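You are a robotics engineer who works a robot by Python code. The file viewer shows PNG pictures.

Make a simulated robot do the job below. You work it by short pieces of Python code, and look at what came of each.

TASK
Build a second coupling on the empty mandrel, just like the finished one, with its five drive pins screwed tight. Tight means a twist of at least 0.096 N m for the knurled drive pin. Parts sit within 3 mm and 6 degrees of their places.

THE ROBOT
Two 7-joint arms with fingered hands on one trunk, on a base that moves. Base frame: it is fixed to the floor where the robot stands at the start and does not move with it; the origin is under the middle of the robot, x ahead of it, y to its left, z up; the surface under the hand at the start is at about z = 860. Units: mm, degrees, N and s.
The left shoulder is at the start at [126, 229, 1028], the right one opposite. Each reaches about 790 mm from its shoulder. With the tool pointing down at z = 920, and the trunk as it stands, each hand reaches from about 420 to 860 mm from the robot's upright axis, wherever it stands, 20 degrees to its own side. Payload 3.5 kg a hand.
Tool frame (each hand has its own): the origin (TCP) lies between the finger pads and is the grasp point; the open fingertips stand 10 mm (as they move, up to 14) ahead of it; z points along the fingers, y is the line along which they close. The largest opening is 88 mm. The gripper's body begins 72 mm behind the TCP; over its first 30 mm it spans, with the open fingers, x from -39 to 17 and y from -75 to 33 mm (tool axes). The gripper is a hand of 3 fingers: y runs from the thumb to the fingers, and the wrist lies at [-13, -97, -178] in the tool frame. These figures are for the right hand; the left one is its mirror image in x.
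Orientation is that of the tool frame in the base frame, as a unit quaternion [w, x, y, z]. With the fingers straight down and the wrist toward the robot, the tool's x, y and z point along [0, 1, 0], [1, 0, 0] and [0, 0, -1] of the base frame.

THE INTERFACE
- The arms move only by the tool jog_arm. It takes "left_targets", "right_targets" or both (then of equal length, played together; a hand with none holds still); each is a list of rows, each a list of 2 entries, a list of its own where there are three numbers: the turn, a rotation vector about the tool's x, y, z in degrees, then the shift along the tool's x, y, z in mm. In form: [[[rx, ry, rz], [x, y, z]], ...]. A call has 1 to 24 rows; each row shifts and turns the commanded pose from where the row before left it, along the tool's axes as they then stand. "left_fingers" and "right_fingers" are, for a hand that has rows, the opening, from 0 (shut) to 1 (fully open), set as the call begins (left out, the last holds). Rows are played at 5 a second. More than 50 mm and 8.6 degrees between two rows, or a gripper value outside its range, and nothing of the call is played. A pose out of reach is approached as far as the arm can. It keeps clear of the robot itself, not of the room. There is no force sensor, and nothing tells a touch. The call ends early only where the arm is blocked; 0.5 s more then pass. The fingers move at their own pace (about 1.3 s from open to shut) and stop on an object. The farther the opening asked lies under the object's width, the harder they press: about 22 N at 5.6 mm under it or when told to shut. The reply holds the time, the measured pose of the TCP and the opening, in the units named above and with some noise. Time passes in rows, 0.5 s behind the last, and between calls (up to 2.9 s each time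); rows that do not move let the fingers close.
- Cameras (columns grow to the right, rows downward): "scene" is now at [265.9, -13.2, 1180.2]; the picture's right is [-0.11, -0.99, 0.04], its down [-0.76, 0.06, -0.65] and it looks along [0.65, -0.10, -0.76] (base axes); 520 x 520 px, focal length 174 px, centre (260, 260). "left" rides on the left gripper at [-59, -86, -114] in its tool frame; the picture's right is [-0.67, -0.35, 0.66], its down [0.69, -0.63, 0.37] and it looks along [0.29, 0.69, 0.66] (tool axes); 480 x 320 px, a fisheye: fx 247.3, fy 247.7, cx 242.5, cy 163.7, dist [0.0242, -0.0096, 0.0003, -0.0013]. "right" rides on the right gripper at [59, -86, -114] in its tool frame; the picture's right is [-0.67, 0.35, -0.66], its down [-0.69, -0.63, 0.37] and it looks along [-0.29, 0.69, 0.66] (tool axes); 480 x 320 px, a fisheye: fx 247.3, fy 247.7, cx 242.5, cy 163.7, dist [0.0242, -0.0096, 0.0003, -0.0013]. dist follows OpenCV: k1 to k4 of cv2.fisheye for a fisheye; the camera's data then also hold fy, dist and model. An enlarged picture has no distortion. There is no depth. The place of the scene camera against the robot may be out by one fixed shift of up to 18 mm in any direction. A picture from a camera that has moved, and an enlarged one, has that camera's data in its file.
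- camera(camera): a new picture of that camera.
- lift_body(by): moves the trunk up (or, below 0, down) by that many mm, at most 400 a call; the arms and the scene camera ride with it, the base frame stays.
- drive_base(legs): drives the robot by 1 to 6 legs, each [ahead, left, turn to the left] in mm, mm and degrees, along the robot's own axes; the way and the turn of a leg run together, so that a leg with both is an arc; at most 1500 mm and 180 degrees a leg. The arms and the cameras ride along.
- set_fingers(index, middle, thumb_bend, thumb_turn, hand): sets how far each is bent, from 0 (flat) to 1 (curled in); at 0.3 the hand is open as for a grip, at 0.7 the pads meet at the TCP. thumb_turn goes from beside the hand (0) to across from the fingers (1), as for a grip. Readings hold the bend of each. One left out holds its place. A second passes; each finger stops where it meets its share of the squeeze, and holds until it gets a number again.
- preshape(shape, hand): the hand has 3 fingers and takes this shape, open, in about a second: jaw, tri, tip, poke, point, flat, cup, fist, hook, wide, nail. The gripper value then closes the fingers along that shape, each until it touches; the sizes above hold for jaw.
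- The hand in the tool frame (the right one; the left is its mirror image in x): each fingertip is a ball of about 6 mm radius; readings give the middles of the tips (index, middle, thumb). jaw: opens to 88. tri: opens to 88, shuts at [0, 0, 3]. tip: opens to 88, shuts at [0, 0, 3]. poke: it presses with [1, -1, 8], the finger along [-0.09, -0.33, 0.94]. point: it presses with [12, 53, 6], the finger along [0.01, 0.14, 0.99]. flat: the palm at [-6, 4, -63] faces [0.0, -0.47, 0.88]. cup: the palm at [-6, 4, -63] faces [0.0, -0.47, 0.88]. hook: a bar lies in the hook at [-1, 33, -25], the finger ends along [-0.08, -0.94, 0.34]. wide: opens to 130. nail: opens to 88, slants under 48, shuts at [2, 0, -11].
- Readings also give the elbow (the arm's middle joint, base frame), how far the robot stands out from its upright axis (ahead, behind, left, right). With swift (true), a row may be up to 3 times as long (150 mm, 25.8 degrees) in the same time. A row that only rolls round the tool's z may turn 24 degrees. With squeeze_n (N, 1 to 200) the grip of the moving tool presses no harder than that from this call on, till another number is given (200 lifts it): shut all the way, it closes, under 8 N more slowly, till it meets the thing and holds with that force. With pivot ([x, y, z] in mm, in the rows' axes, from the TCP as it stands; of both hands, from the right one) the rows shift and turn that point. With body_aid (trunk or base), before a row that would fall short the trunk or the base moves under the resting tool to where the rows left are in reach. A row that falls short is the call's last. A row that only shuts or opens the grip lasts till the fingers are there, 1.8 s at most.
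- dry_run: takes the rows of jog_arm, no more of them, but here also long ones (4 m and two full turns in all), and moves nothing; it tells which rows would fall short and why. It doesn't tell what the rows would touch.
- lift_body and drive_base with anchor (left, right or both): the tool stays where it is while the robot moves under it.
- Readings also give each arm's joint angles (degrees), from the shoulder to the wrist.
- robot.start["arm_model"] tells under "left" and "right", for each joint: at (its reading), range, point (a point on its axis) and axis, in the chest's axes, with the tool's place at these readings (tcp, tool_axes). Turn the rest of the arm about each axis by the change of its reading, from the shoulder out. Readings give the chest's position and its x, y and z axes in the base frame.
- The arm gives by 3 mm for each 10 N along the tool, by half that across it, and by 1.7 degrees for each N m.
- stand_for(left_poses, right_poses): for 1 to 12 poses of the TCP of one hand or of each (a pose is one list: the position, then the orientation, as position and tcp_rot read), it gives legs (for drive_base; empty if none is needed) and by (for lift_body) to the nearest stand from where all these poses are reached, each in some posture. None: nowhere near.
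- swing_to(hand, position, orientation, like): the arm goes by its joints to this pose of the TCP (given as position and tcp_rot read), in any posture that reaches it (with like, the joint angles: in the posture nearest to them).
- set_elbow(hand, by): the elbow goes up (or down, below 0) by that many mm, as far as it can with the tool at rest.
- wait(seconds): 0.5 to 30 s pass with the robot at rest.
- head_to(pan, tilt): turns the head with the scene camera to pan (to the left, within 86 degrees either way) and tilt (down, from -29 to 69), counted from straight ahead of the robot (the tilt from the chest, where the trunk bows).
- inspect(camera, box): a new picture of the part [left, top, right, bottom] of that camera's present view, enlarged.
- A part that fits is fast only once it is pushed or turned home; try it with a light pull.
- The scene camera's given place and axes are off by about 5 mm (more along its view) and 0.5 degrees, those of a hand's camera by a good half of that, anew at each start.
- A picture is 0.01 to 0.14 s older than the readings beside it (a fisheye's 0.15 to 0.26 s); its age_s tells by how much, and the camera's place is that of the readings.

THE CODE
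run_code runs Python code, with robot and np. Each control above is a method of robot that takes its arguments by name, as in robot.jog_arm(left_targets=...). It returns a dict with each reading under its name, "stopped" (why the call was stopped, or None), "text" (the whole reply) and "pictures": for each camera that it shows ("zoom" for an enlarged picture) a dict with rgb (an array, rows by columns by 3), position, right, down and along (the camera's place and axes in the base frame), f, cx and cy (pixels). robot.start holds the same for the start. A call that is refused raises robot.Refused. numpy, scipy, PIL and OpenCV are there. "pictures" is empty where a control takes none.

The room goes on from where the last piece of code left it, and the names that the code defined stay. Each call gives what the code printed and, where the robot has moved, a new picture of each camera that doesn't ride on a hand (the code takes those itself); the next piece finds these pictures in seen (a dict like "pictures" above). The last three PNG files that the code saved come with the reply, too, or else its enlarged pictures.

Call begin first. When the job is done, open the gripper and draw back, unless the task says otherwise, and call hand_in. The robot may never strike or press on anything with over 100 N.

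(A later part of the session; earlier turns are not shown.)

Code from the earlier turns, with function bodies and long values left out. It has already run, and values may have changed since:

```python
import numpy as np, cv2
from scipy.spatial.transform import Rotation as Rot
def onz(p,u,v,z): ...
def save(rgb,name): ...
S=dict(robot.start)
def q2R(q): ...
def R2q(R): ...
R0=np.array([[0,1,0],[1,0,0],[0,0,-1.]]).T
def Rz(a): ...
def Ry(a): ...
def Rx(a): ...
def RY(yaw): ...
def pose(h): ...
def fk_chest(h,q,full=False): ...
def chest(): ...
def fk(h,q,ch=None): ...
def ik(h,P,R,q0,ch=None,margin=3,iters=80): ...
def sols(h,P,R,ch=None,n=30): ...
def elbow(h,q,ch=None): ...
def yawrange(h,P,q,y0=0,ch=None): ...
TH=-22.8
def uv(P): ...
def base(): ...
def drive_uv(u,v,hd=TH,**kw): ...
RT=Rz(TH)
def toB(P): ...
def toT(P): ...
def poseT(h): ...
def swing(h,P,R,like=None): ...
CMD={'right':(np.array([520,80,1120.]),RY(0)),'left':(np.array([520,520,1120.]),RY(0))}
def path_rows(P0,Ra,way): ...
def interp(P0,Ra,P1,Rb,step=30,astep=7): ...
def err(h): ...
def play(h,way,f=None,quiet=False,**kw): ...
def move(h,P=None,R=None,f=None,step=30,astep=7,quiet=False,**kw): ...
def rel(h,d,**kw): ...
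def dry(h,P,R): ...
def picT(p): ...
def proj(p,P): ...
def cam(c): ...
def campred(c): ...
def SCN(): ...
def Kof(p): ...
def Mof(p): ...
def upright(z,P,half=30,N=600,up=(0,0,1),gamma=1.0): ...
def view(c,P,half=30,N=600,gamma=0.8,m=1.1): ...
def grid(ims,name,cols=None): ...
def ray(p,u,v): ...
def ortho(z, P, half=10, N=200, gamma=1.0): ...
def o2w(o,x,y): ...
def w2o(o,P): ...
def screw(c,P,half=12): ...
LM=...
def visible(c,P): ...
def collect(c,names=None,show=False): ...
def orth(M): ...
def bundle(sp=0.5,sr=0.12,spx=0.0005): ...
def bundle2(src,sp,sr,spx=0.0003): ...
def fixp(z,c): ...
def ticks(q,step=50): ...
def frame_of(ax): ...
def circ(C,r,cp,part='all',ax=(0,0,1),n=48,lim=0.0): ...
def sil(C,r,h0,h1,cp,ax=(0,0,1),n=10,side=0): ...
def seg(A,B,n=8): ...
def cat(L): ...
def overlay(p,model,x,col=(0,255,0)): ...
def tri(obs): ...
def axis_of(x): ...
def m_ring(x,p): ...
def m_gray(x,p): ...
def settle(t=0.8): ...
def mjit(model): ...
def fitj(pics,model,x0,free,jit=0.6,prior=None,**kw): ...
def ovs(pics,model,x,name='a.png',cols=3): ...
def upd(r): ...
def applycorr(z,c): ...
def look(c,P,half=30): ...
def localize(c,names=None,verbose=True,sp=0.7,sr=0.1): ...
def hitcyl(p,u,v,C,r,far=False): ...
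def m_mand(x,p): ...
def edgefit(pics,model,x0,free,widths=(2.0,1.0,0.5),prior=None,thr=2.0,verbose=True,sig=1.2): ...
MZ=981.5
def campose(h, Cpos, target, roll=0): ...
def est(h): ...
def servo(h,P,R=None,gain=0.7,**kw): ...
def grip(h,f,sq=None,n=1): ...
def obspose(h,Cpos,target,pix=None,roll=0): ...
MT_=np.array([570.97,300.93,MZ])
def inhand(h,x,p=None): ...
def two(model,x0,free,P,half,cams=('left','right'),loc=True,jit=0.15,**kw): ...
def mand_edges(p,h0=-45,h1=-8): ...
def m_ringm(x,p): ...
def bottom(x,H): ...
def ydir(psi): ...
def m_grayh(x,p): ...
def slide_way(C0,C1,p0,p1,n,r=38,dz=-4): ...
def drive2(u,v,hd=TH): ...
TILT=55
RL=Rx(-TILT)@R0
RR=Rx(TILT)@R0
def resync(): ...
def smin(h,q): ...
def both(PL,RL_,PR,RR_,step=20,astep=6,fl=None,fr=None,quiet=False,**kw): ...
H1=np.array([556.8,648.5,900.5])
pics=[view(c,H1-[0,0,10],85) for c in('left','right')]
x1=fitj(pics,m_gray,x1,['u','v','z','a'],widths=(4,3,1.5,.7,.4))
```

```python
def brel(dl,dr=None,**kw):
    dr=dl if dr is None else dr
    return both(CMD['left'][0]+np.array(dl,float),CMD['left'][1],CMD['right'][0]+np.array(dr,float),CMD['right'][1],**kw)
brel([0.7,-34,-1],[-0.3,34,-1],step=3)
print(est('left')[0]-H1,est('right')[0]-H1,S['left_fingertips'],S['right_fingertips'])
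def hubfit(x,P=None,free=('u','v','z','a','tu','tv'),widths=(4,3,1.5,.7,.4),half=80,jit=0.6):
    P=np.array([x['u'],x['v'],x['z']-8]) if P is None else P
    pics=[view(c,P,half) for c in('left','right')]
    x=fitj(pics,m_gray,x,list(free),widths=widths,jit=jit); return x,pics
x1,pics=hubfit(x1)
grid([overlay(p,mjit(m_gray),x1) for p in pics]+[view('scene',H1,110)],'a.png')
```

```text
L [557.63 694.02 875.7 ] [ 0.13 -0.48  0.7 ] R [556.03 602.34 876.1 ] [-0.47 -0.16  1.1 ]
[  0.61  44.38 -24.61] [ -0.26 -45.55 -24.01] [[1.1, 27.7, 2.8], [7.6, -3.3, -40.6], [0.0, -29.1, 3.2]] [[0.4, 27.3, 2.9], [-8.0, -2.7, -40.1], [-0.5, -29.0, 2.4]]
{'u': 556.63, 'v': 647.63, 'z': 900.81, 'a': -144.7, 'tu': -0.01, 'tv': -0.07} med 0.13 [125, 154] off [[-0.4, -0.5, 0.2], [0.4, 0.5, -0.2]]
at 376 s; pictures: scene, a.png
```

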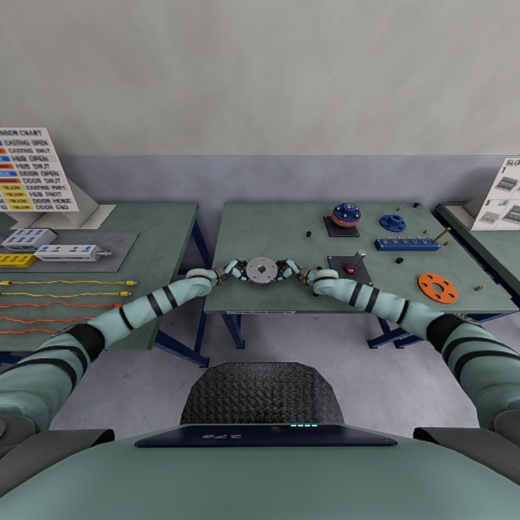

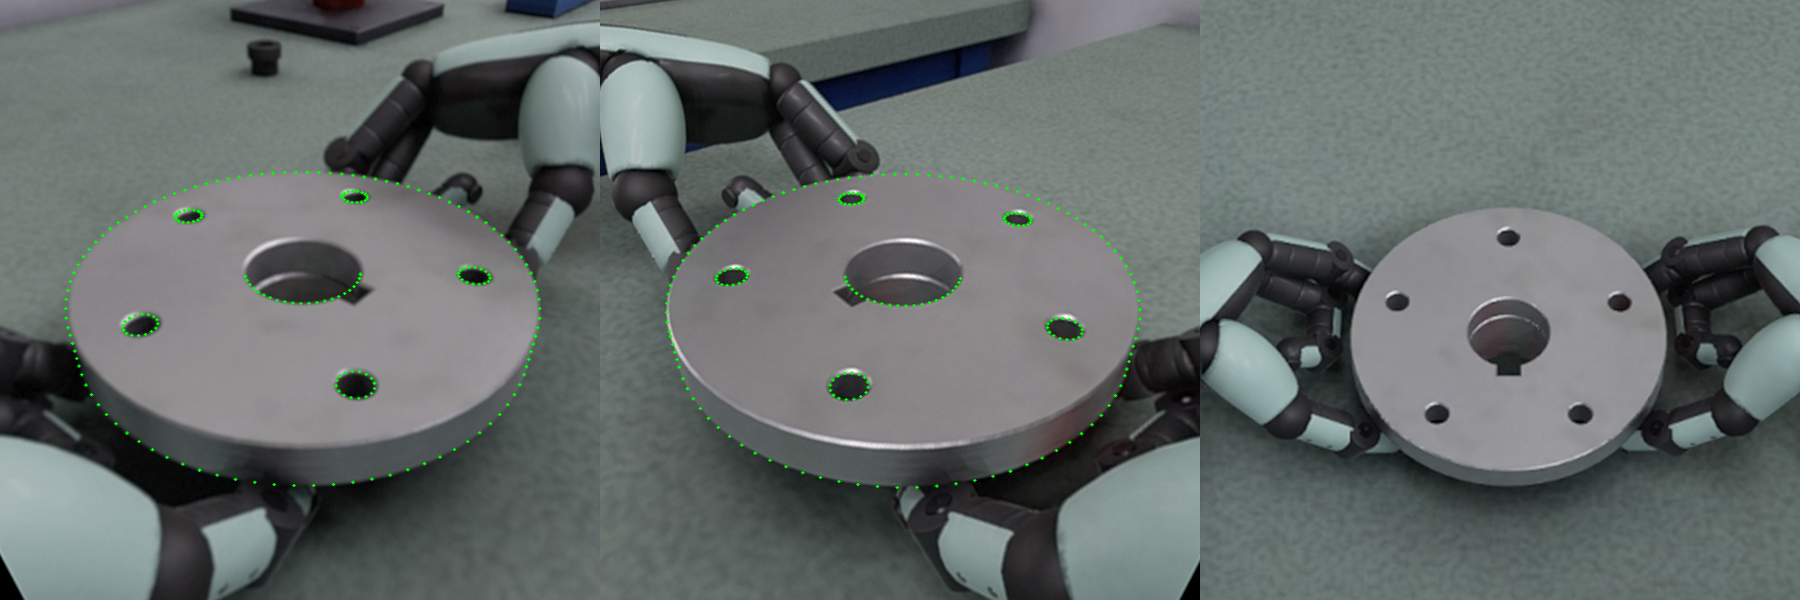

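```python
for k in range(3):
    brel([0,-0.5,4],[0,0.5,4],step=1.5)
    x1,pics=hubfit(dict(x1,z=x1['z']+(1 if k==0 else 3)))
    print(S['left_fingertips'],S['right_fingertips'])
grid([overlay(p,mjit(m_gray),x1) for p in pics]+[view('scene',H1,110)],'a.png')
```

```text
L [558.2  691.11 879.3 ] [ 0.7  -2.89  0.3 ] R [556.52 602.98 880.4 ] [ 0.02 -0.02  1.4 ]
{'u': 555.35, 'v': 647.82, 'z': 900.63, 'a': -144.75, 'tu': -1.04, 'tv': 0.29} med 0.129 [120, 147] off [[-0.4, -0.1, 0.3], [0.4, 0.1, -0.3]]
[[-0.1, 27.8, 3.3], [7.6, -3.3, -40.6], [0.8, -28.9, 3.0]] [[0.6, 27.0, 3.4], [-7.7, -3.6, -39.7], [-1.1, -29.1, 1.7]]
L [557.46 692.1  882.8 ] [-0.04 -1.4  -0.2 ] R [555.8  604.19 882.2 ] [-0.7   0.69 -0.8 ]
{'u': 554.4, 'v': 647.39, 'z': 901.51, 'a': -145.84, 'tu': -1.15, 'tv': -0.33} med 0.125 [124, 162] off [[0.6, 0.6, -0.0], [-0.6, -0.6, 0.0]]
[[0.1, 27.1, 2.9], [7.6, -3.3, -40.6], [0.1, -28.6, 2.2]] [[-0.8, 27.6, 3.9], [-7.4, -2.9, -41.3], [-3.0, -27.4, 1.6]]
L [556.74 690.72 884.9 ] [-0.76 -2.28 -2.1 ] R [556.52 602.98 886.1 ] [ 0.02 -1.02 -0.9 ]
{'u': 551.54, 'v': 646.58, 'z': 905.62, 'a': -145.1, 'tu': -1.76, 'tv': -1.0} med 0.129 [121, 157] off [[-0.2, -0.1, -0.4], [0.2, 0.1, 0.4]]
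[[-0.4, 19.0, 2.7], [7.9, -3.4, -45.0], [3.0, -20.5, 1.0]] [[-1.1, 25.7, 3.5], [-8.1, -3.2, -41.0], [-3.5, -27.2, 2.0]]
at 382 s; pictures: scene, a.png
```

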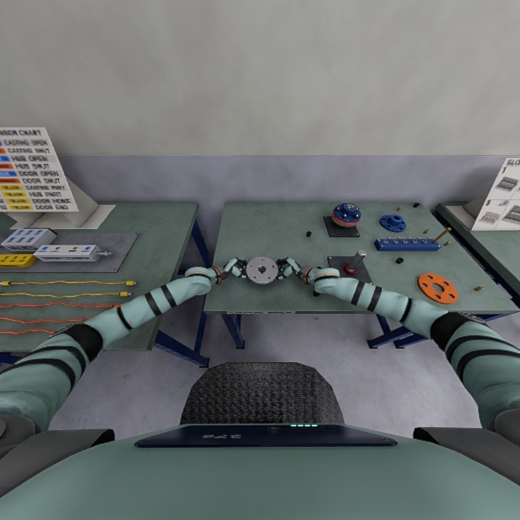

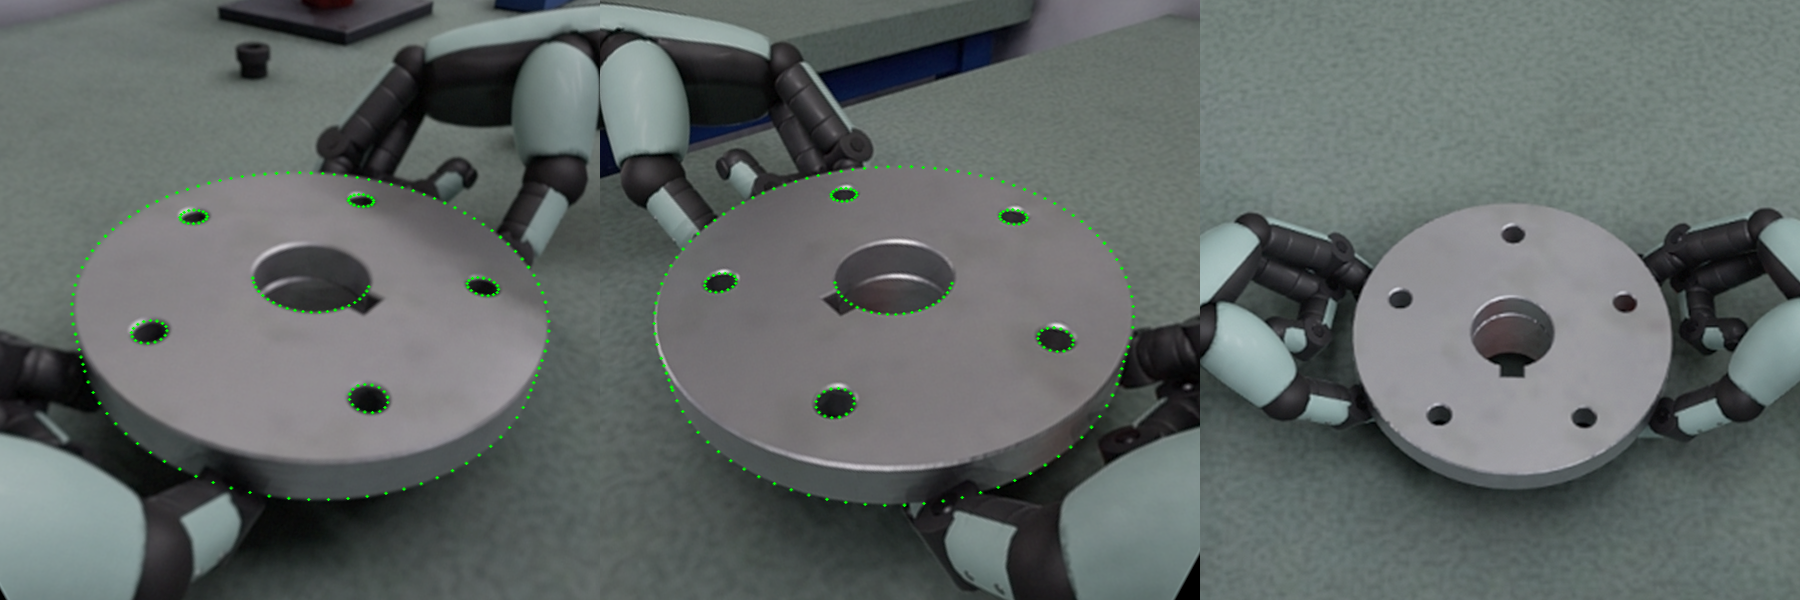

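```python
for k in range(3):
    settle(2)
    x1,pics=hubfit(x1)
    print(S['left_fingertips'],S['right_fingertips'],S['left_bend'],S['right_bend'],S['left_gripper_width'],S['right_gripper_width'])
grid([overlay(p,mjit(m_gray),x1) for p in pics]+[view('scene',H1,110)],'a.png')
```

```text
{'u': 551.2, 'v': 647.62, 'z': 904.77, 'a': -143.64, 'tu': 0.05, 'tv': 0.17} med 0.141 [123, 155] off [[-1.1, 0.3, 0.3], [1.1, -0.3, -0.3]]
[[0.5, 24.2, 4.0], [6.8, -3.7, -40.7], [3.5, -24.0, 3.0]] [[-1.1, 25.7, 3.5], [-8.1, -3.2, -41.0], [-3.5, -27.2, 2.0]] [0.53, 0.94, 0.56, 1.0] [0.51, 0.94, 0.5, 1.0] 32.0 40.4
{'u': 551.19, 'v': 647.57, 'z': 904.6, 'a': -143.58, 'tu': -0.1, 'tv': 0.36} med 0.138 [128, 152] off [[-1.1, 0.2, 0.3], [1.1, -0.2, -0.3]]
[[0.5, 24.2, 4.0], [6.8, -3.7, -40.7], [4.9, -24.2, 3.2]] [[-1.1, 25.7, 3.5], [-8.1, -3.2, -41.0], [-3.5, -27.2, 2.0]] [0.53, 0.94, 0.56, 1.0] [0.51, 0.94, 0.5, 1.0] 32.0 40.4
{'u': 551.18, 'v': 647.6, 'z': 904.64, 'a': -143.58, 'tu': -0.11, 'tv': 0.35} med 0.135 [125, 152] off [[-1.1, 0.2, 0.3], [1.1, -0.2, -0.3]]
[[0.5, 24.2, 4.0], [6.8, -3.7, -40.7], [4.9, -24.2, 3.2]] [[-1.1, 25.7, 3.5], [-8.1, -3.2, -41.0], [-3.5, -27.2, 2.0]] [0.53, 0.94, 0.56, 1.0] [0.51, 0.94, 0.5, 1.0] 32.0 40.4
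at 388 s; pictures: scene, a.png
```

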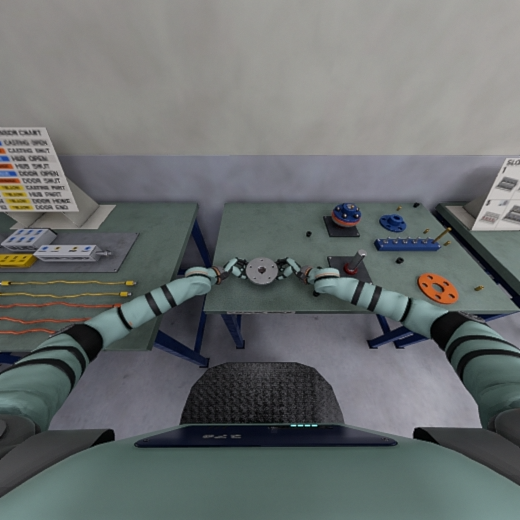

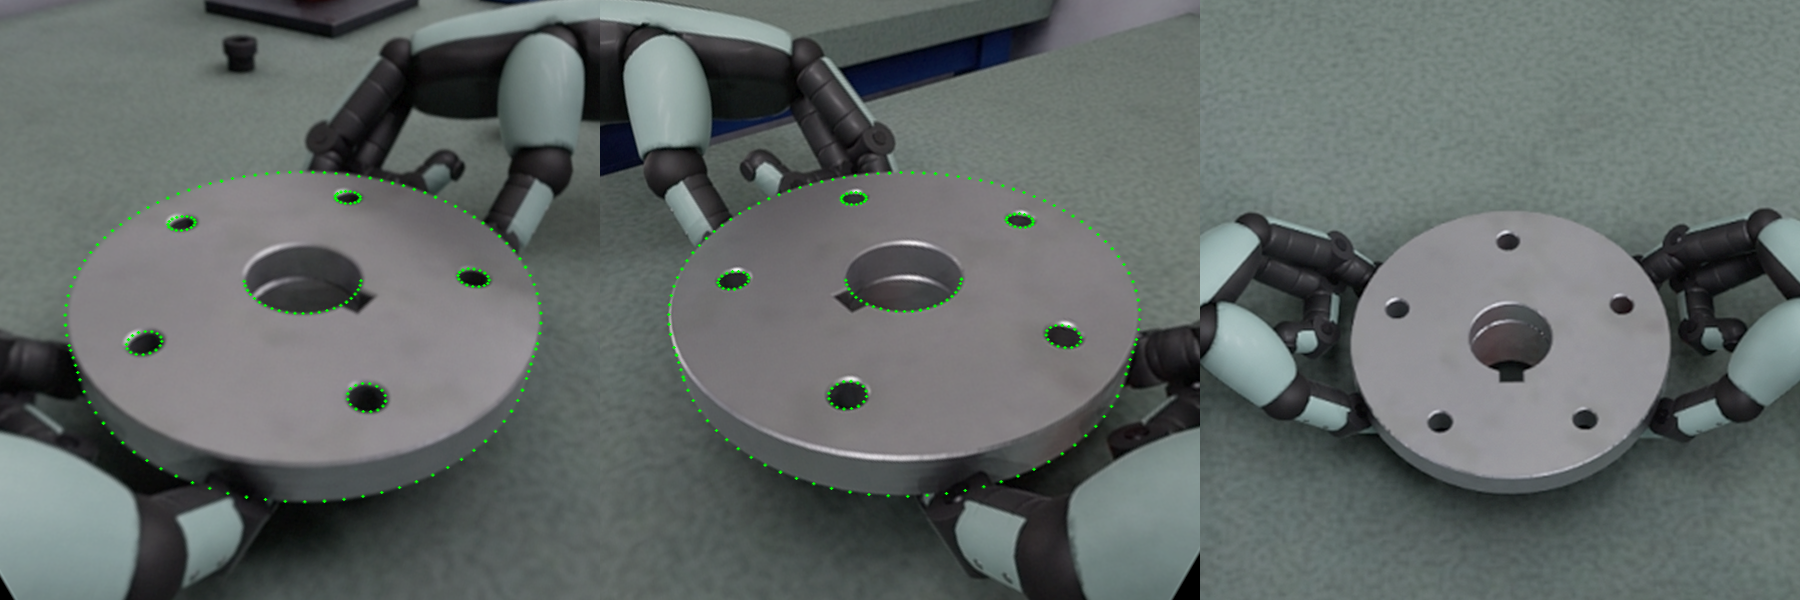

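```python
def st(): print(S['left_fingertips'][0],S['left_fingertips'][2],S['right_fingertips'][0],S['right_fingertips'][2])
brel([0,0,6],step=2); x1,pics=hubfit(dict(x1,z=x1['z']+6)); st()
brel([15,0,0],step=5); x1,pics=hubfit(dict(x1,u=x1['u']+15)); st()
b0=base(); drive2(76,630); resync(); d=toT(np.r_[(base()-b0)[:2],0]); x1,pics=hubfit(dict(x1,u=x1['u']+d[0],v=x1['v']+d[1]),widths=(6,4,3,1.5,.7,.4)); st()
print(0.5*(CMD['left'][0]+CMD['right'][0]))
grid([overlay(p,mjit(m_gray),x1) for p in pics]+[view('scene',[x1['u'],x1['v'],x1['z']],110)],'a.png')
```

```text
L [556.89 693.71 891.5 ] [-0.61  0.71 -1.5 ] R [558.4 604.2 892.6] [ 1.9  0.2 -0.4]
{'u': 551.03, 'v': 647.22, 'z': 911.02, 'a': -143.33, 'tu': -0.15, 'tv': 0.09} med 0.14 [121, 151] off [[-0.1, 1.4, 0.9], [0.1, -1.4, -0.9]]
[0.5, 24.2, 4.0] [4.9, -24.2, 3.2] [-1.1, 25.7, 3.5] [-3.5, -27.2, 2.0]
L [572.56 692.81 892.3 ] [ 0.06 -0.19 -0.7 ] R [572.7  604.24 892.6 ] [ 1.2   0.24 -0.4 ]
{'u': 565.75, 'v': 647.59, 'z': 910.65, 'a': -143.42, 'tu': -0.13, 'tv': 0.32} med 0.137 [123, 155] off [[1.0, 0.6, 0.8], [-1.0, -0.6, -0.8]]
[0.5, 24.2, 4.0] [4.9, -24.2, 3.2] [-1.1, 25.7, 3.5] [-3.5, -27.2, 2.0]
drive None [311.2 550.2 -22.9] [ 73.67 627.8    0.  ]
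(array([ 2.43,  3.73, -0.5 ]), array([-0.01,  0.14, -0.25])) (array([ 2.97,  2.72, -0.4 ]), array([ 0.02, -0.03,  0.45]))
{'u': 566.16, 'v': 624.7, 'z': 910.98, 'a': -143.34, 'tu': -0.24, 'tv': 0.32} med 0.146 [114, 151] off [[-0.6, 0.9, 0.5], [0.6, -0.9, -0.5]]
[0.5, 24.2, 4.0] [4.9, -24.2, 3.2] [-1.1, 25.7, 3.5] [-3.5, -27.2, 2.0]
[572.33 625.94 892.13]
at 393 s; pictures: scene, a.png
```

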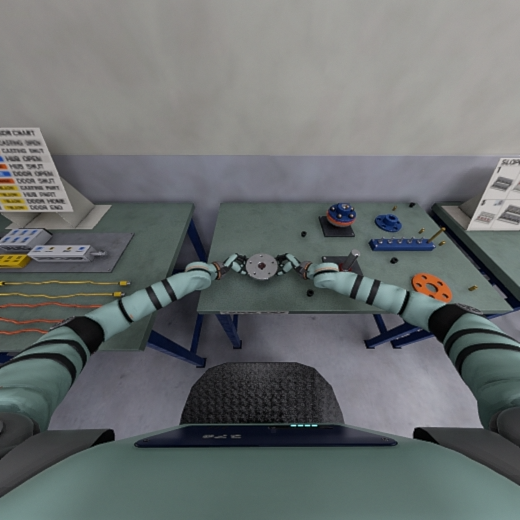

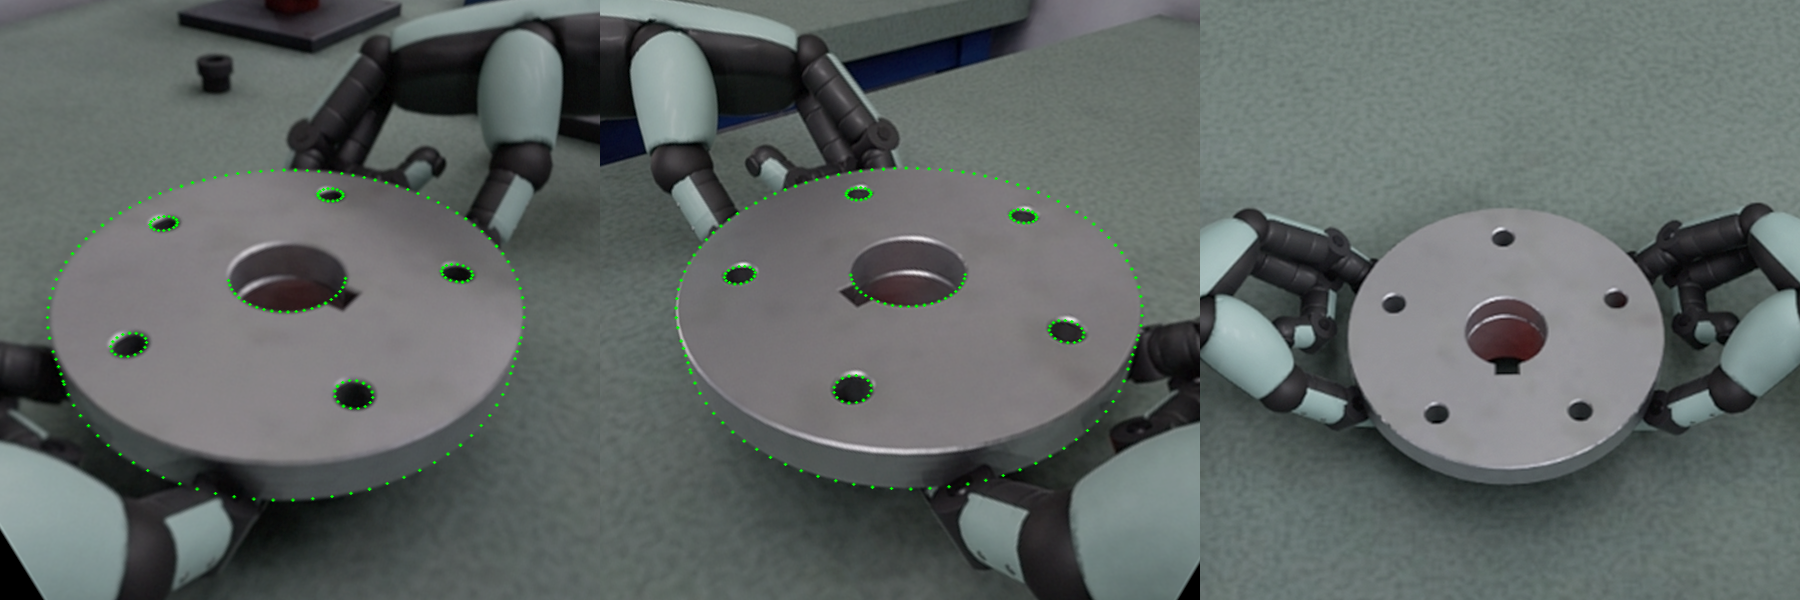

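```python
brel([0,0,60],step=4); x1,pics=hubfit(dict(x1,z=x1['z']+60)); st()
assert abs(x1['tu'])<2 and abs(x1['tv'])<2 and x1['_n'][0]>80
brel([0,0,66],step=4); x1,pics=hubfit(dict(x1,z=x1['z']+66)); st()
assert abs(x1['tu'])<2 and abs(x1['tv'])<2 and x1['_n'][0]>80
def drivehub(v):
    global x1,pics
    m0=0.5*(est('left')[0]+est('right')[0]); drive2(76,v); resync(); d=0.5*(CMD['left'][0]+CMD['right'][0])-m0
    x1,pics=hubfit(dict(x1,u=x1['u']+d[0],v=x1['v']+d[1]),widths=(6,4,3,1.5,.7,.4)); st()
drivehub(540)
grid([overlay(p,mjit(m_gray),x1) for p in pics],'a.png')
```

```text
L [572.85 669.94 951.  ] [ 0.45 -0.98 -1.09] R [571.42 581.47 949.9 ] [-0.83  0.5  -2.27]
{'u': 566.41, 'v': 625.3, 'z': 969.41, 'a': -143.72, 'tu': -0.15, 'tv': -0.82} med 0.148 [110, 149] off [[0.4, 0.7, 0.1], [-0.4, -0.7, -0.1]]
[0.5, 24.2, 4.0] [4.9, -24.2, 3.2] [-1.1, 25.7, 3.5] [-3.5, -27.2, 2.0]
L [ 571.24  669.91 1018.5 ] [-1.17 -1.01  0.41] R [ 571.61  581.01 1019.3 ] [-0.64  0.04  1.13]
{'u': 564.39, 'v': 626.05, 'z': 1036.5, 'a': -144.86, 'tu': 0.67, 'tv': 0.46} med 0.139 [127, 157] off [[-0.6, 0.3, 0.1], [0.6, -0.3, -0.1]]
[1.0, 26.7, 3.4] [4.9, -28.4, 2.4] [-1.1, 25.7, 3.5] [-4.5, -25.8, 2.4]
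drive None [283.7 470.1 -23.1] [ 79.36 543.31   0.  ]
(array([-2.78, -2.49,  0.51]), array([-0.09,  0.01, -0.09])) (array([-3.16, -1.63, -0.07]), array([-0.11, -0.13,  0.42]))
{'u': 567.3, 'v': 537.28, 'z': 1036.88, 'a': -144.92, 'tu': 0.7, 'tv': 0.45} med 0.13 [116, 150] off [[-0.4, 0.3, 0.5], [0.4, -0.3, -0.5]]
[1.0, 26.7, 3.4] [2.8, -28.1, 2.2] [-1.1, 25.7, 3.5] [-4.5, -25.8, 2.4]
at 404 s; pictures: scene, a.png
```

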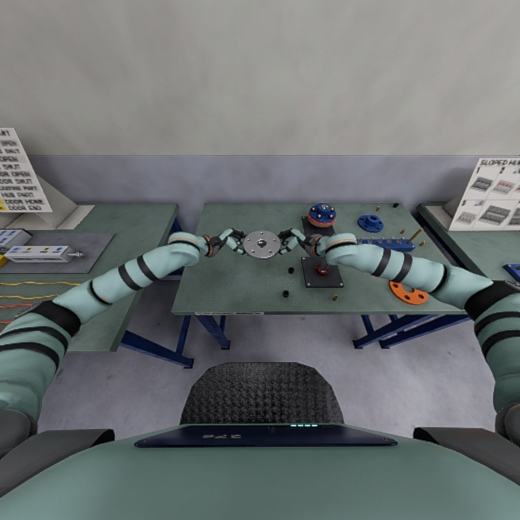

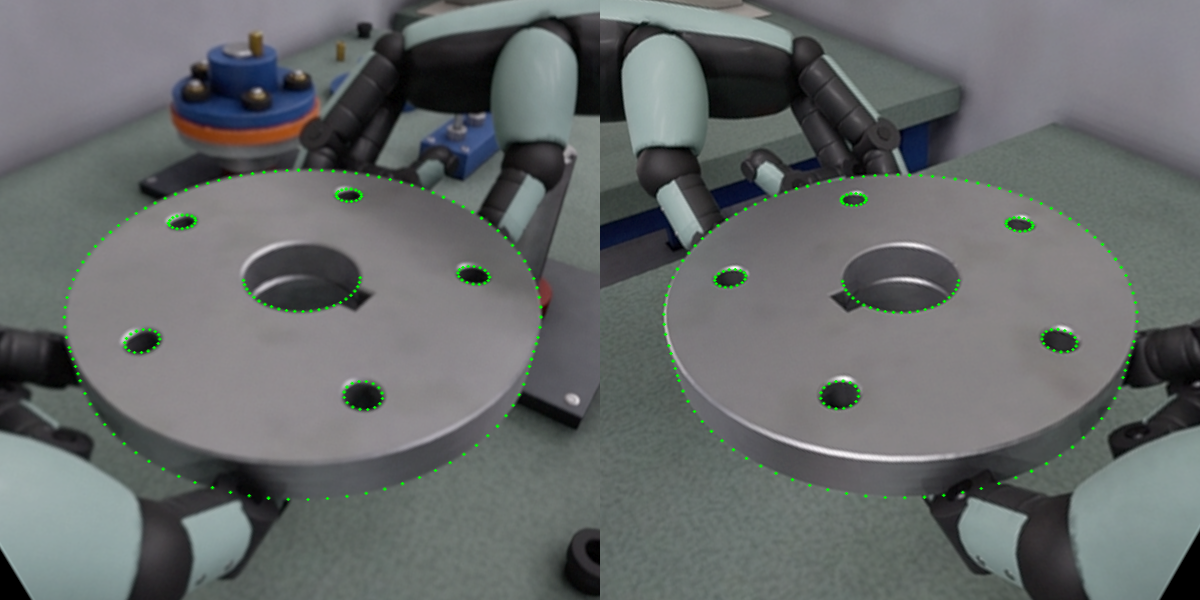

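```python
drivehub(420)
assert abs(x1['tu'])<2.5 and abs(x1['tv'])<2.5 and x1['_n'][0]>80 and x1['z']>1032
drivehub(306)
localize('left');localize('right')
P=np.array([x1['u'],x1['v'],x1['z']-50])
grid([view('left',P,110),view('right',P,110),view('scene',P+[0,0,20],110)],'a.png')
```

```text
drive None [232.5 353.3 -23. ] [ 77.42 415.79   0.  ]
(array([-2.03,  1.37, -0.58]), array([-0.03,  0.09, -0.23])) (array([-1.63,  0.98,  0.37]), array([-0.01, -0.07,  0.42]))
{'u': 564.69, 'v': 411.01, 'z': 1036.56, 'a': -144.97, 'tu': 0.68, 'tv': 0.41} med 0.127 [131, 154] off [[0.0, 0.1, 0.1], [-0.0, -0.1, -0.1]]
[1.0, 26.7, 3.4] [2.8, -28.1, 2.2] [-1.1, 25.7, 3.5] [-4.5, -25.8, 2.4]
drive None [183.8 252.7 -22.8] [ 71.51 304.18   0.  ]
(array([ 5.2 , -1.79,  1.01]), array([-0.06,  0.05, -0.42])) (array([ 3.65, -0.39, -0.04]), array([ 0.08, -0.13,  0.29]))
{'u': 561.71, 'v': 299.12, 'z': 1036.38, 'a': -144.89, 'tu': 0.75, 'tv': 0.46} med 0.127 [132, 157] off [[-0.6, 0.3, -0.2], [0.6, -0.3, 0.2]]
[1.0, 26.7, 3.4] [2.8, -28.1, 2.2] [-1.1, 25.7, 3.5] [-4.5, -25.8, 2.4]
no landmarks left
no landmarks right
at 409 s; pictures: scene, a.png
```

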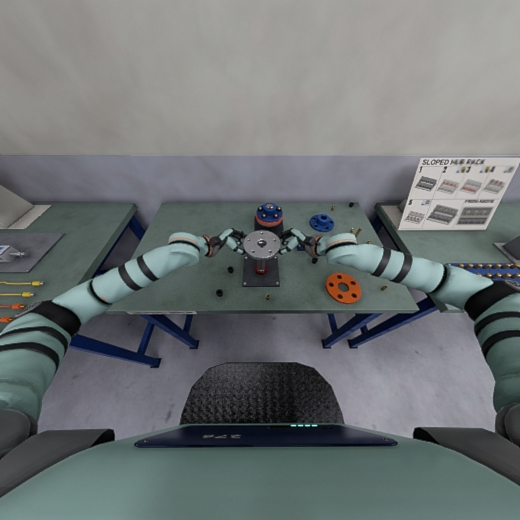

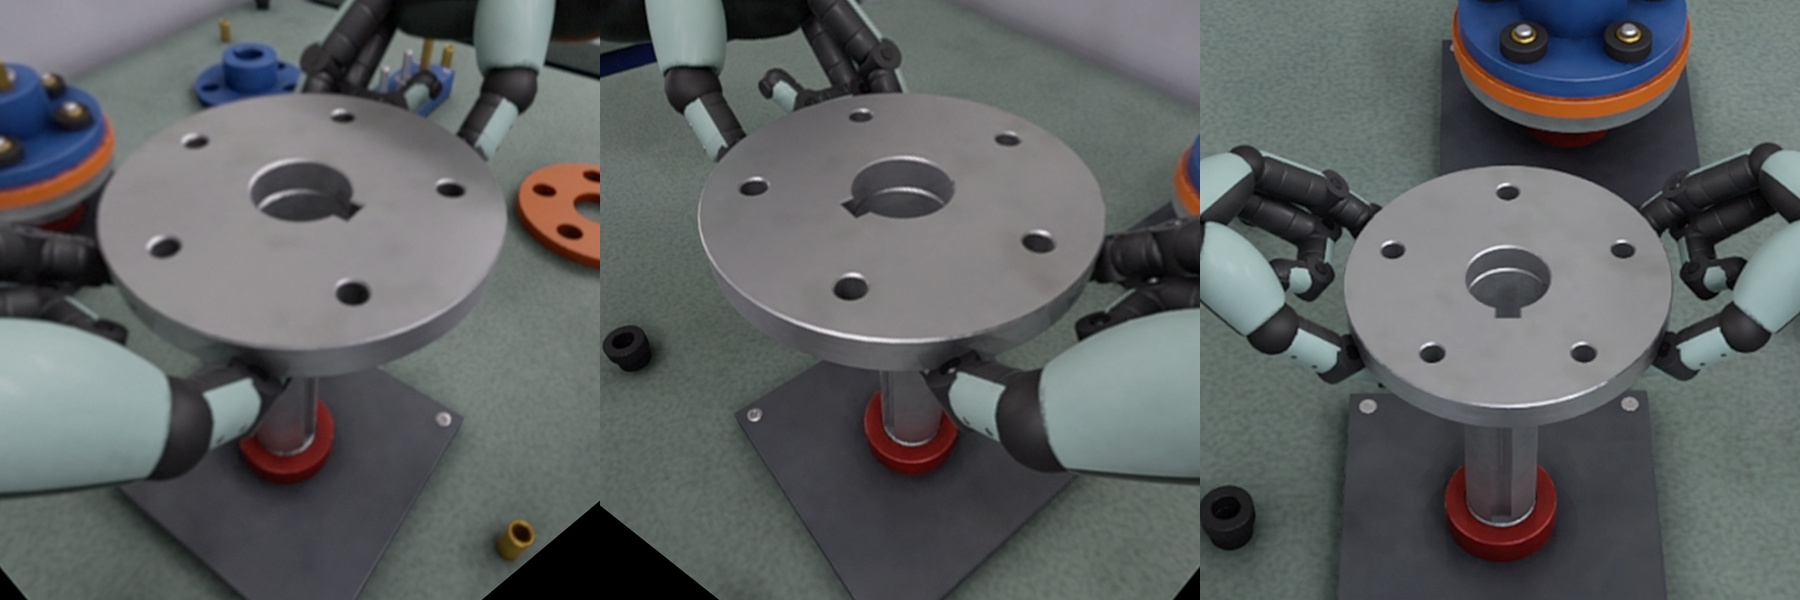

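```python
ims=[]
for c in('left','right'):
    p=cam(c); im=cv2.resize(p['rgb'],None,fx=2,fy=2)
    for n in LM:
        u,v=proj(p,LM[n])[0]; cv2.circle(im,(int(2*u),int(2*v)),8,(0,255,0),1); print(c,n,round(u),round(v),visible(c,LM[n]))
    ims.append(im)
grid(ims,'a.png')
ims=[screw('left',LM['mFR'],20)[2],screw('right',LM['mFL'],20)[2]]
grid(ims,'b.png')
```

```text
left mFL 227 351 False
left mFR 328 310 False
left mBR 282 231 True
left mBL 193 250 True
left fFL 198 171 True
left fFR 266 163 True
right mFL 156 310 False
right mFR 256 350 False
right mBR 290 250 True
right mBL 201 231 True
right fFL 261 169 True
right fFR 336 177 True
at 409 s; pictures: a.png, b.png
```

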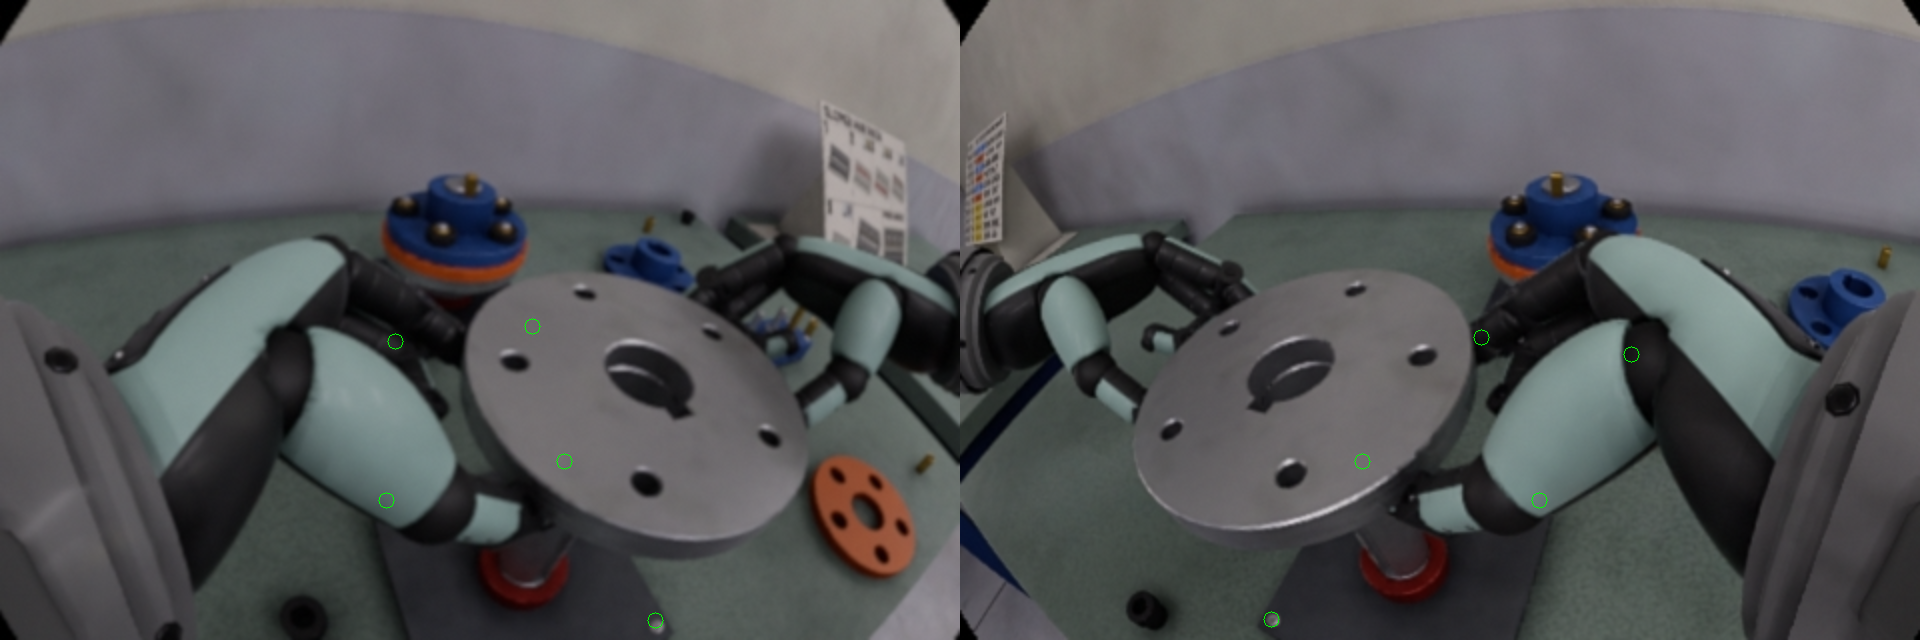

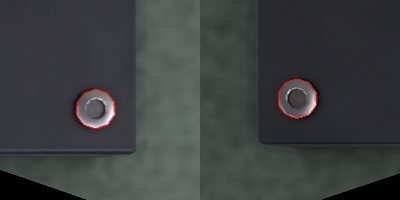

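```python
def visible(c,P):
    p=campred(c); u,v=proj(p,P)[0]
    X=np.linalg.solve(Mof(p),P-p['position'])
    return 3<u<477 and 3<v<317 and np.degrees(np.arccos(X[2]/np.linalg.norm(X)))<58
def fitj(pics,model,x0,free,jit=0.6,prior=None,**kw):
    x=dict(x0);fr=list(free);pr=dict(prior or {}); ids=[]
    for i,p in enumerate(pics):
        p['id']=p.get('grp','p%d'%i)
        if p['id'] in ids: continue
        ids.append(p['id'])
        for j in 'abc':
            k=p['id']+'_'+j; x[k]=0.; fr.append(k); pr[k]=(0,p.get('jit',jit))
    vb=kw.pop('verbose',True)
    x=edgefit(pics,mjit(model),x,fr,prior=pr,verbose=False,**kw)
    if vb: print({k:round(x[k],2) for k in free},'med',round(x['_rms'],3),x['_n'],'off',[[round(x[i+'_'+j],1) for j in 'abc'] for i in ids])
    return x
RINGC=np.array([MT_[0],MT_[1],886.8])
def m_base(p):
    cp=p['position']
    return [sil(MT_,15.05,-88,-50,cp,n=24)]
def m_hubm(x,p):
    return m_base(p) if p.get('what')=='base' else m_gray(x,p)
def hubfit2(x,widths=(3,1.5,.7,.4)):
    pics=[]
    for c in('left','right'):
        localize(c,['mFL','mFR'],verbose=False)
        a=view(c,[x['u'],x['v'],x['z']-8],72); b=view(c,[MT_[0],MT_[1],905],40); b['what']='base'
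        a['grp']=b['grp']=c; pics+=[a,b]
    x=fitj(pics,m_hubm,x,['u','v','z','a','tu','tv'],widths=widths,jit=0.5)
    print('bottom',bottom(x,40)-MT_); return x,pics
def rigid(C,d,rv,step=2,astep=0.7,**kw):
    Rd=Rot.from_rotvec(rv,degrees=True).as_matrix(); C=np.array(C,float)
    A=[(C+d+Rd@(CMD[h][0]-C),Rd@CMD[h][1]) for h in('left','right')]
    return both(A[0][0],A[0][1],A[1][0],A[1][1],step=step,astep=astep,quiet=True,**kw)
def hubcorr(x,zb,aT=-144):
    B=bottom(x,40); d=np.r_[MT_[:2]-B[:2],zb-B[2]]
    rigid(B,d,[x['tv'],-x['tu'],aT-x['a']])
    return dict(x,u=MT_[0],v=MT_[1],z=zb+40,tu=0,tv=0,a=aT)
x1,pics=hubfit2(x1)
x1=hubcorr(x1,MZ+6)
x1,pics=hubfit2(x1); st()
ovs(pics,m_hubm,x1,cols=2)
```

```text
{'u': 562.78, 'v': 299.1, 'z': 1036.18, 'a': -144.93, 'tu': 0.71, 'tv': 0.51} med 0.097 [141, 25, 165, 31] off [[-1.6, 0.2, -0.1], [-0.6, -0.4, 0.1]]
bottom [-8.69 -2.18 14.68]
{'u': 570.71, 'v': 300.49, 'z': 1027.6, 'a': -144.38, 'tu': -0.09, 'tv': -0.49} med 0.129 [129, 34, 150, 37] off [[-1.0, -0.4, -0.3], [-0.6, -1.1, 0.3]]
bottom [-0.2 -0.1  6.1]
[0.1, 27.0, 4.0] [2.8, -28.1, 2.2] [-1.4, 26.5, 3.1] [-3.7, -28.0, 1.8]
at 412 s; pictures: scene, a.png
```

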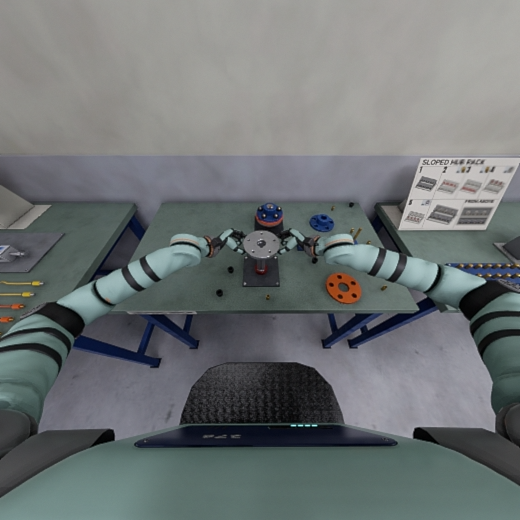

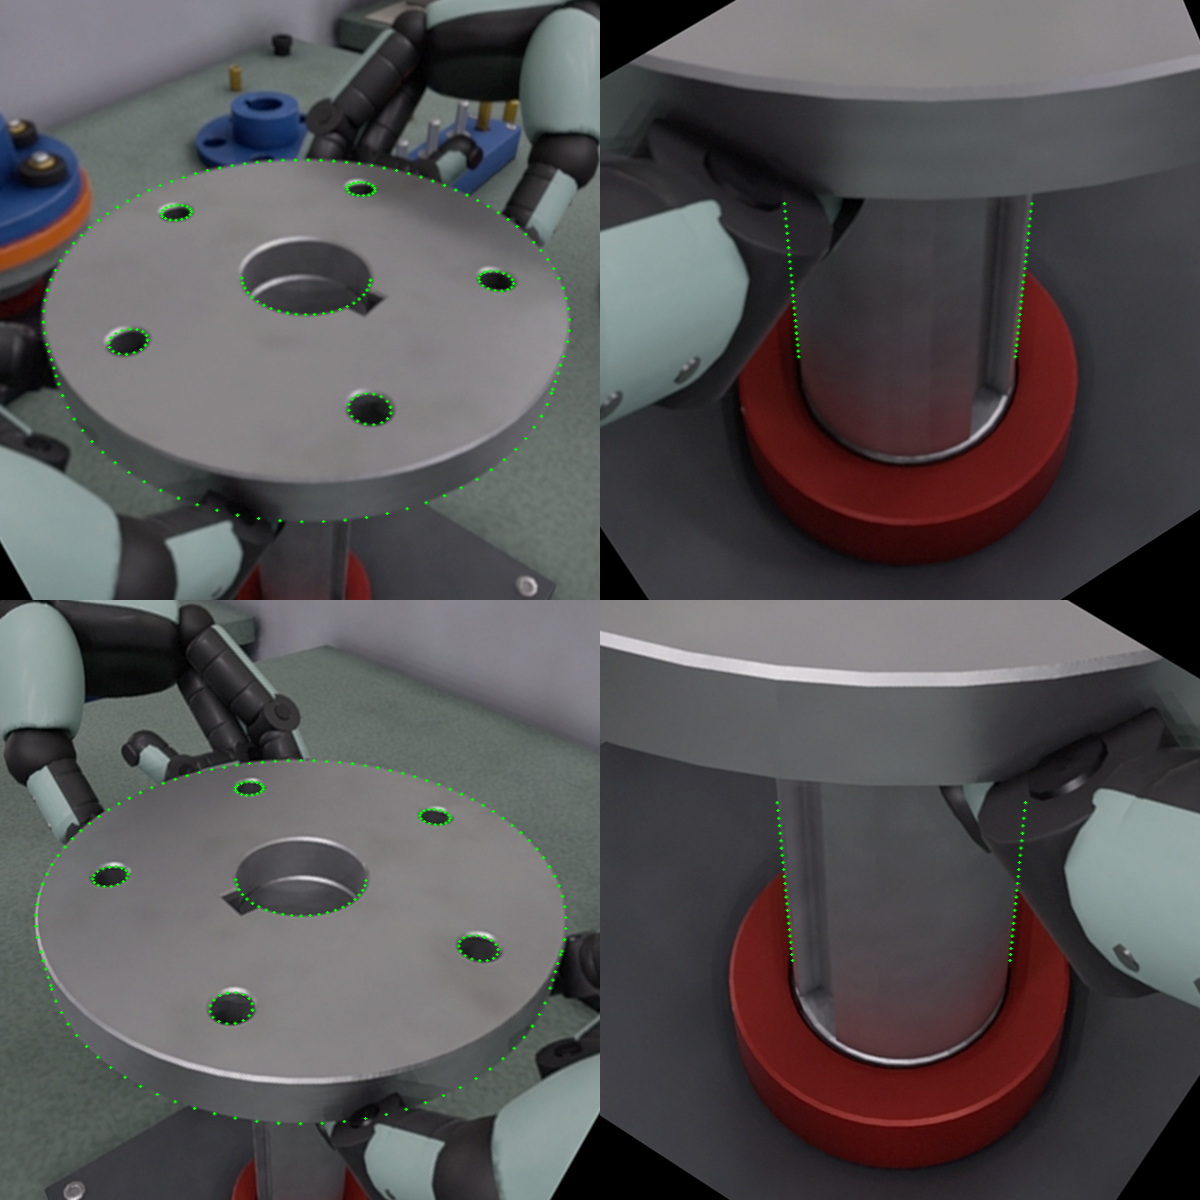

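```python
x1=hubcorr(x1,MZ+2)
x1,pics=hubfit2(x1)
B=bottom(x1,40)
if np.abs(B-MT_)[:2].max()>0.5:
    x1=hubcorr(x1,MZ+1.5); x1,pics=hubfit2(x1)
brel([0,0,-7],step=1)
x1,pics=hubfit2(dict(x1,z=x1['z']-6),widths=(5,3,1.5,.7,.4)); st()
ovs([pics[0],pics[2]],m_hubm,x1,cols=2)
```

```text
{'u': 571.1, 'v': 301.17, 'z': 1023.31, 'a': -143.77, 'tu': 0.06, 'tv': 0.84} med 0.108 [140, 33, 161, 35] off [[-0.6, 0.0, -0.2], [-0.4, -0.6, 0.2]]
bottom [ 0.09 -0.35  1.81]
L [578.37 346.61 999.2 ] [0.2  0.89 0.71] R [578.87 256.68 998.2 ] [ 0.48 -1.37 -0.  ]
{'u': 571.26, 'v': 301.59, 'z': 1016.32, 'a': -143.81, 'tu': 0.12, 'tv': 0.4} med 0.121 [134, 25, 154, 27] off [[-0.8, -0.1, 0.7], [-0.6, -0.8, -0.7]]
bottom [ 0.21  0.38 -5.18]
[0.8, 27.1, 3.0] [2.8, -28.1, 2.2] [-1.4, 26.5, 3.1] [-4.9, -28.2, 3.3]
at 416 s; pictures: scene, a.png
```

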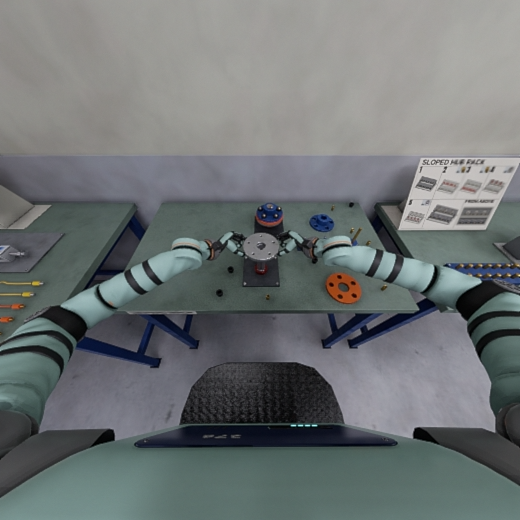

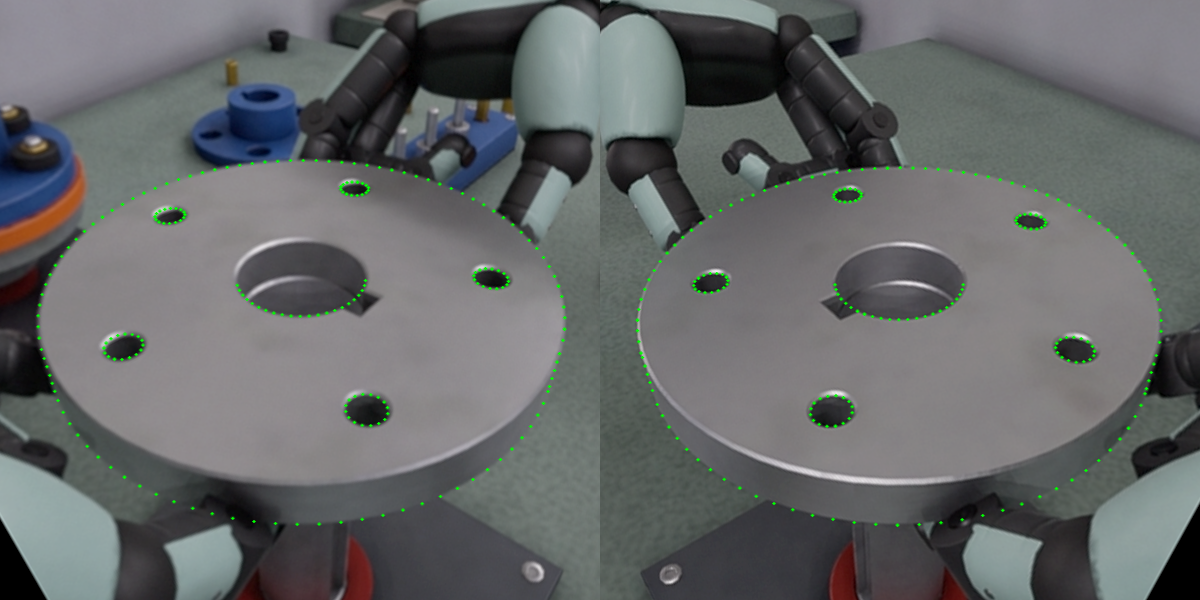

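```python
for dz in(10,15,20,20,20):
    zt_=x1['z']-dz
    brel([0,0,-dz],step=2,quiet=True)
    x1,pics=hubfit(dict(x1,z=zt_),half=72,widths=(5,3,1.5,.7,.4))
    if abs(x1['z']-zt_)>3 or max(abs(x1['tu']),abs(x1['tv']))>1.5: print('halt');break
st(); print(poseT('left')[0],poseT('right')[0])
grid([overlay(p,mjit(m_gray),x1) for p in pics]+[view('scene',[x1['u'],x1['v'],x1['z']],90)],'a.png')
```

```text
{'u': 570.37, 'v': 302.0, 'z': 1006.85, 'a': -143.64, 'tu': 0.2, 'tv': 0.71} med 0.12 [139, 156] off [[-0.4, -0.8, 0.3], [0.4, 0.8, -0.3]]
{'u': 570.34, 'v': 301.35, 'z': 991.89, 'a': -143.6, 'tu': 0.02, 'tv': 0.41} med 0.117 [150, 157] off [[-0.8, 0.3, 0.4], [0.8, -0.3, -0.4]]
{'u': 569.89, 'v': 300.79, 'z': 973.0, 'a': -143.64, 'tu': 0.0, 'tv': 0.46} med 0.13 [143, 149] off [[-0.3, 0.1, 0.5], [0.3, -0.1, -0.5]]
{'u': 570.88, 'v': 301.28, 'z': 952.59, 'a': -143.17, 'tu': -0.16, 'tv': -0.08} med 0.13 [122, 137] off [[0.4, -0.2, -0.1], [-0.4, 0.2, 0.1]]
{'u': 570.74, 'v': 301.01, 'z': 933.35, 'a': -143.38, 'tu': 0.14, 'tv': 0.24} med 0.122 [116, 141] off [[-0.2, 0.2, 0.0], [0.2, -0.2, -0.0]]
[-0.1, 27.4, 4.2] [5.3, -29.4, 2.3] [-0.9, 27.8, 3.0] [-3.2, -30.6, 2.9]
[579.12 345.62 915.3 ] [579.93 256.47 916.7 ]
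at 430 s; pictures: scene, a.png
```

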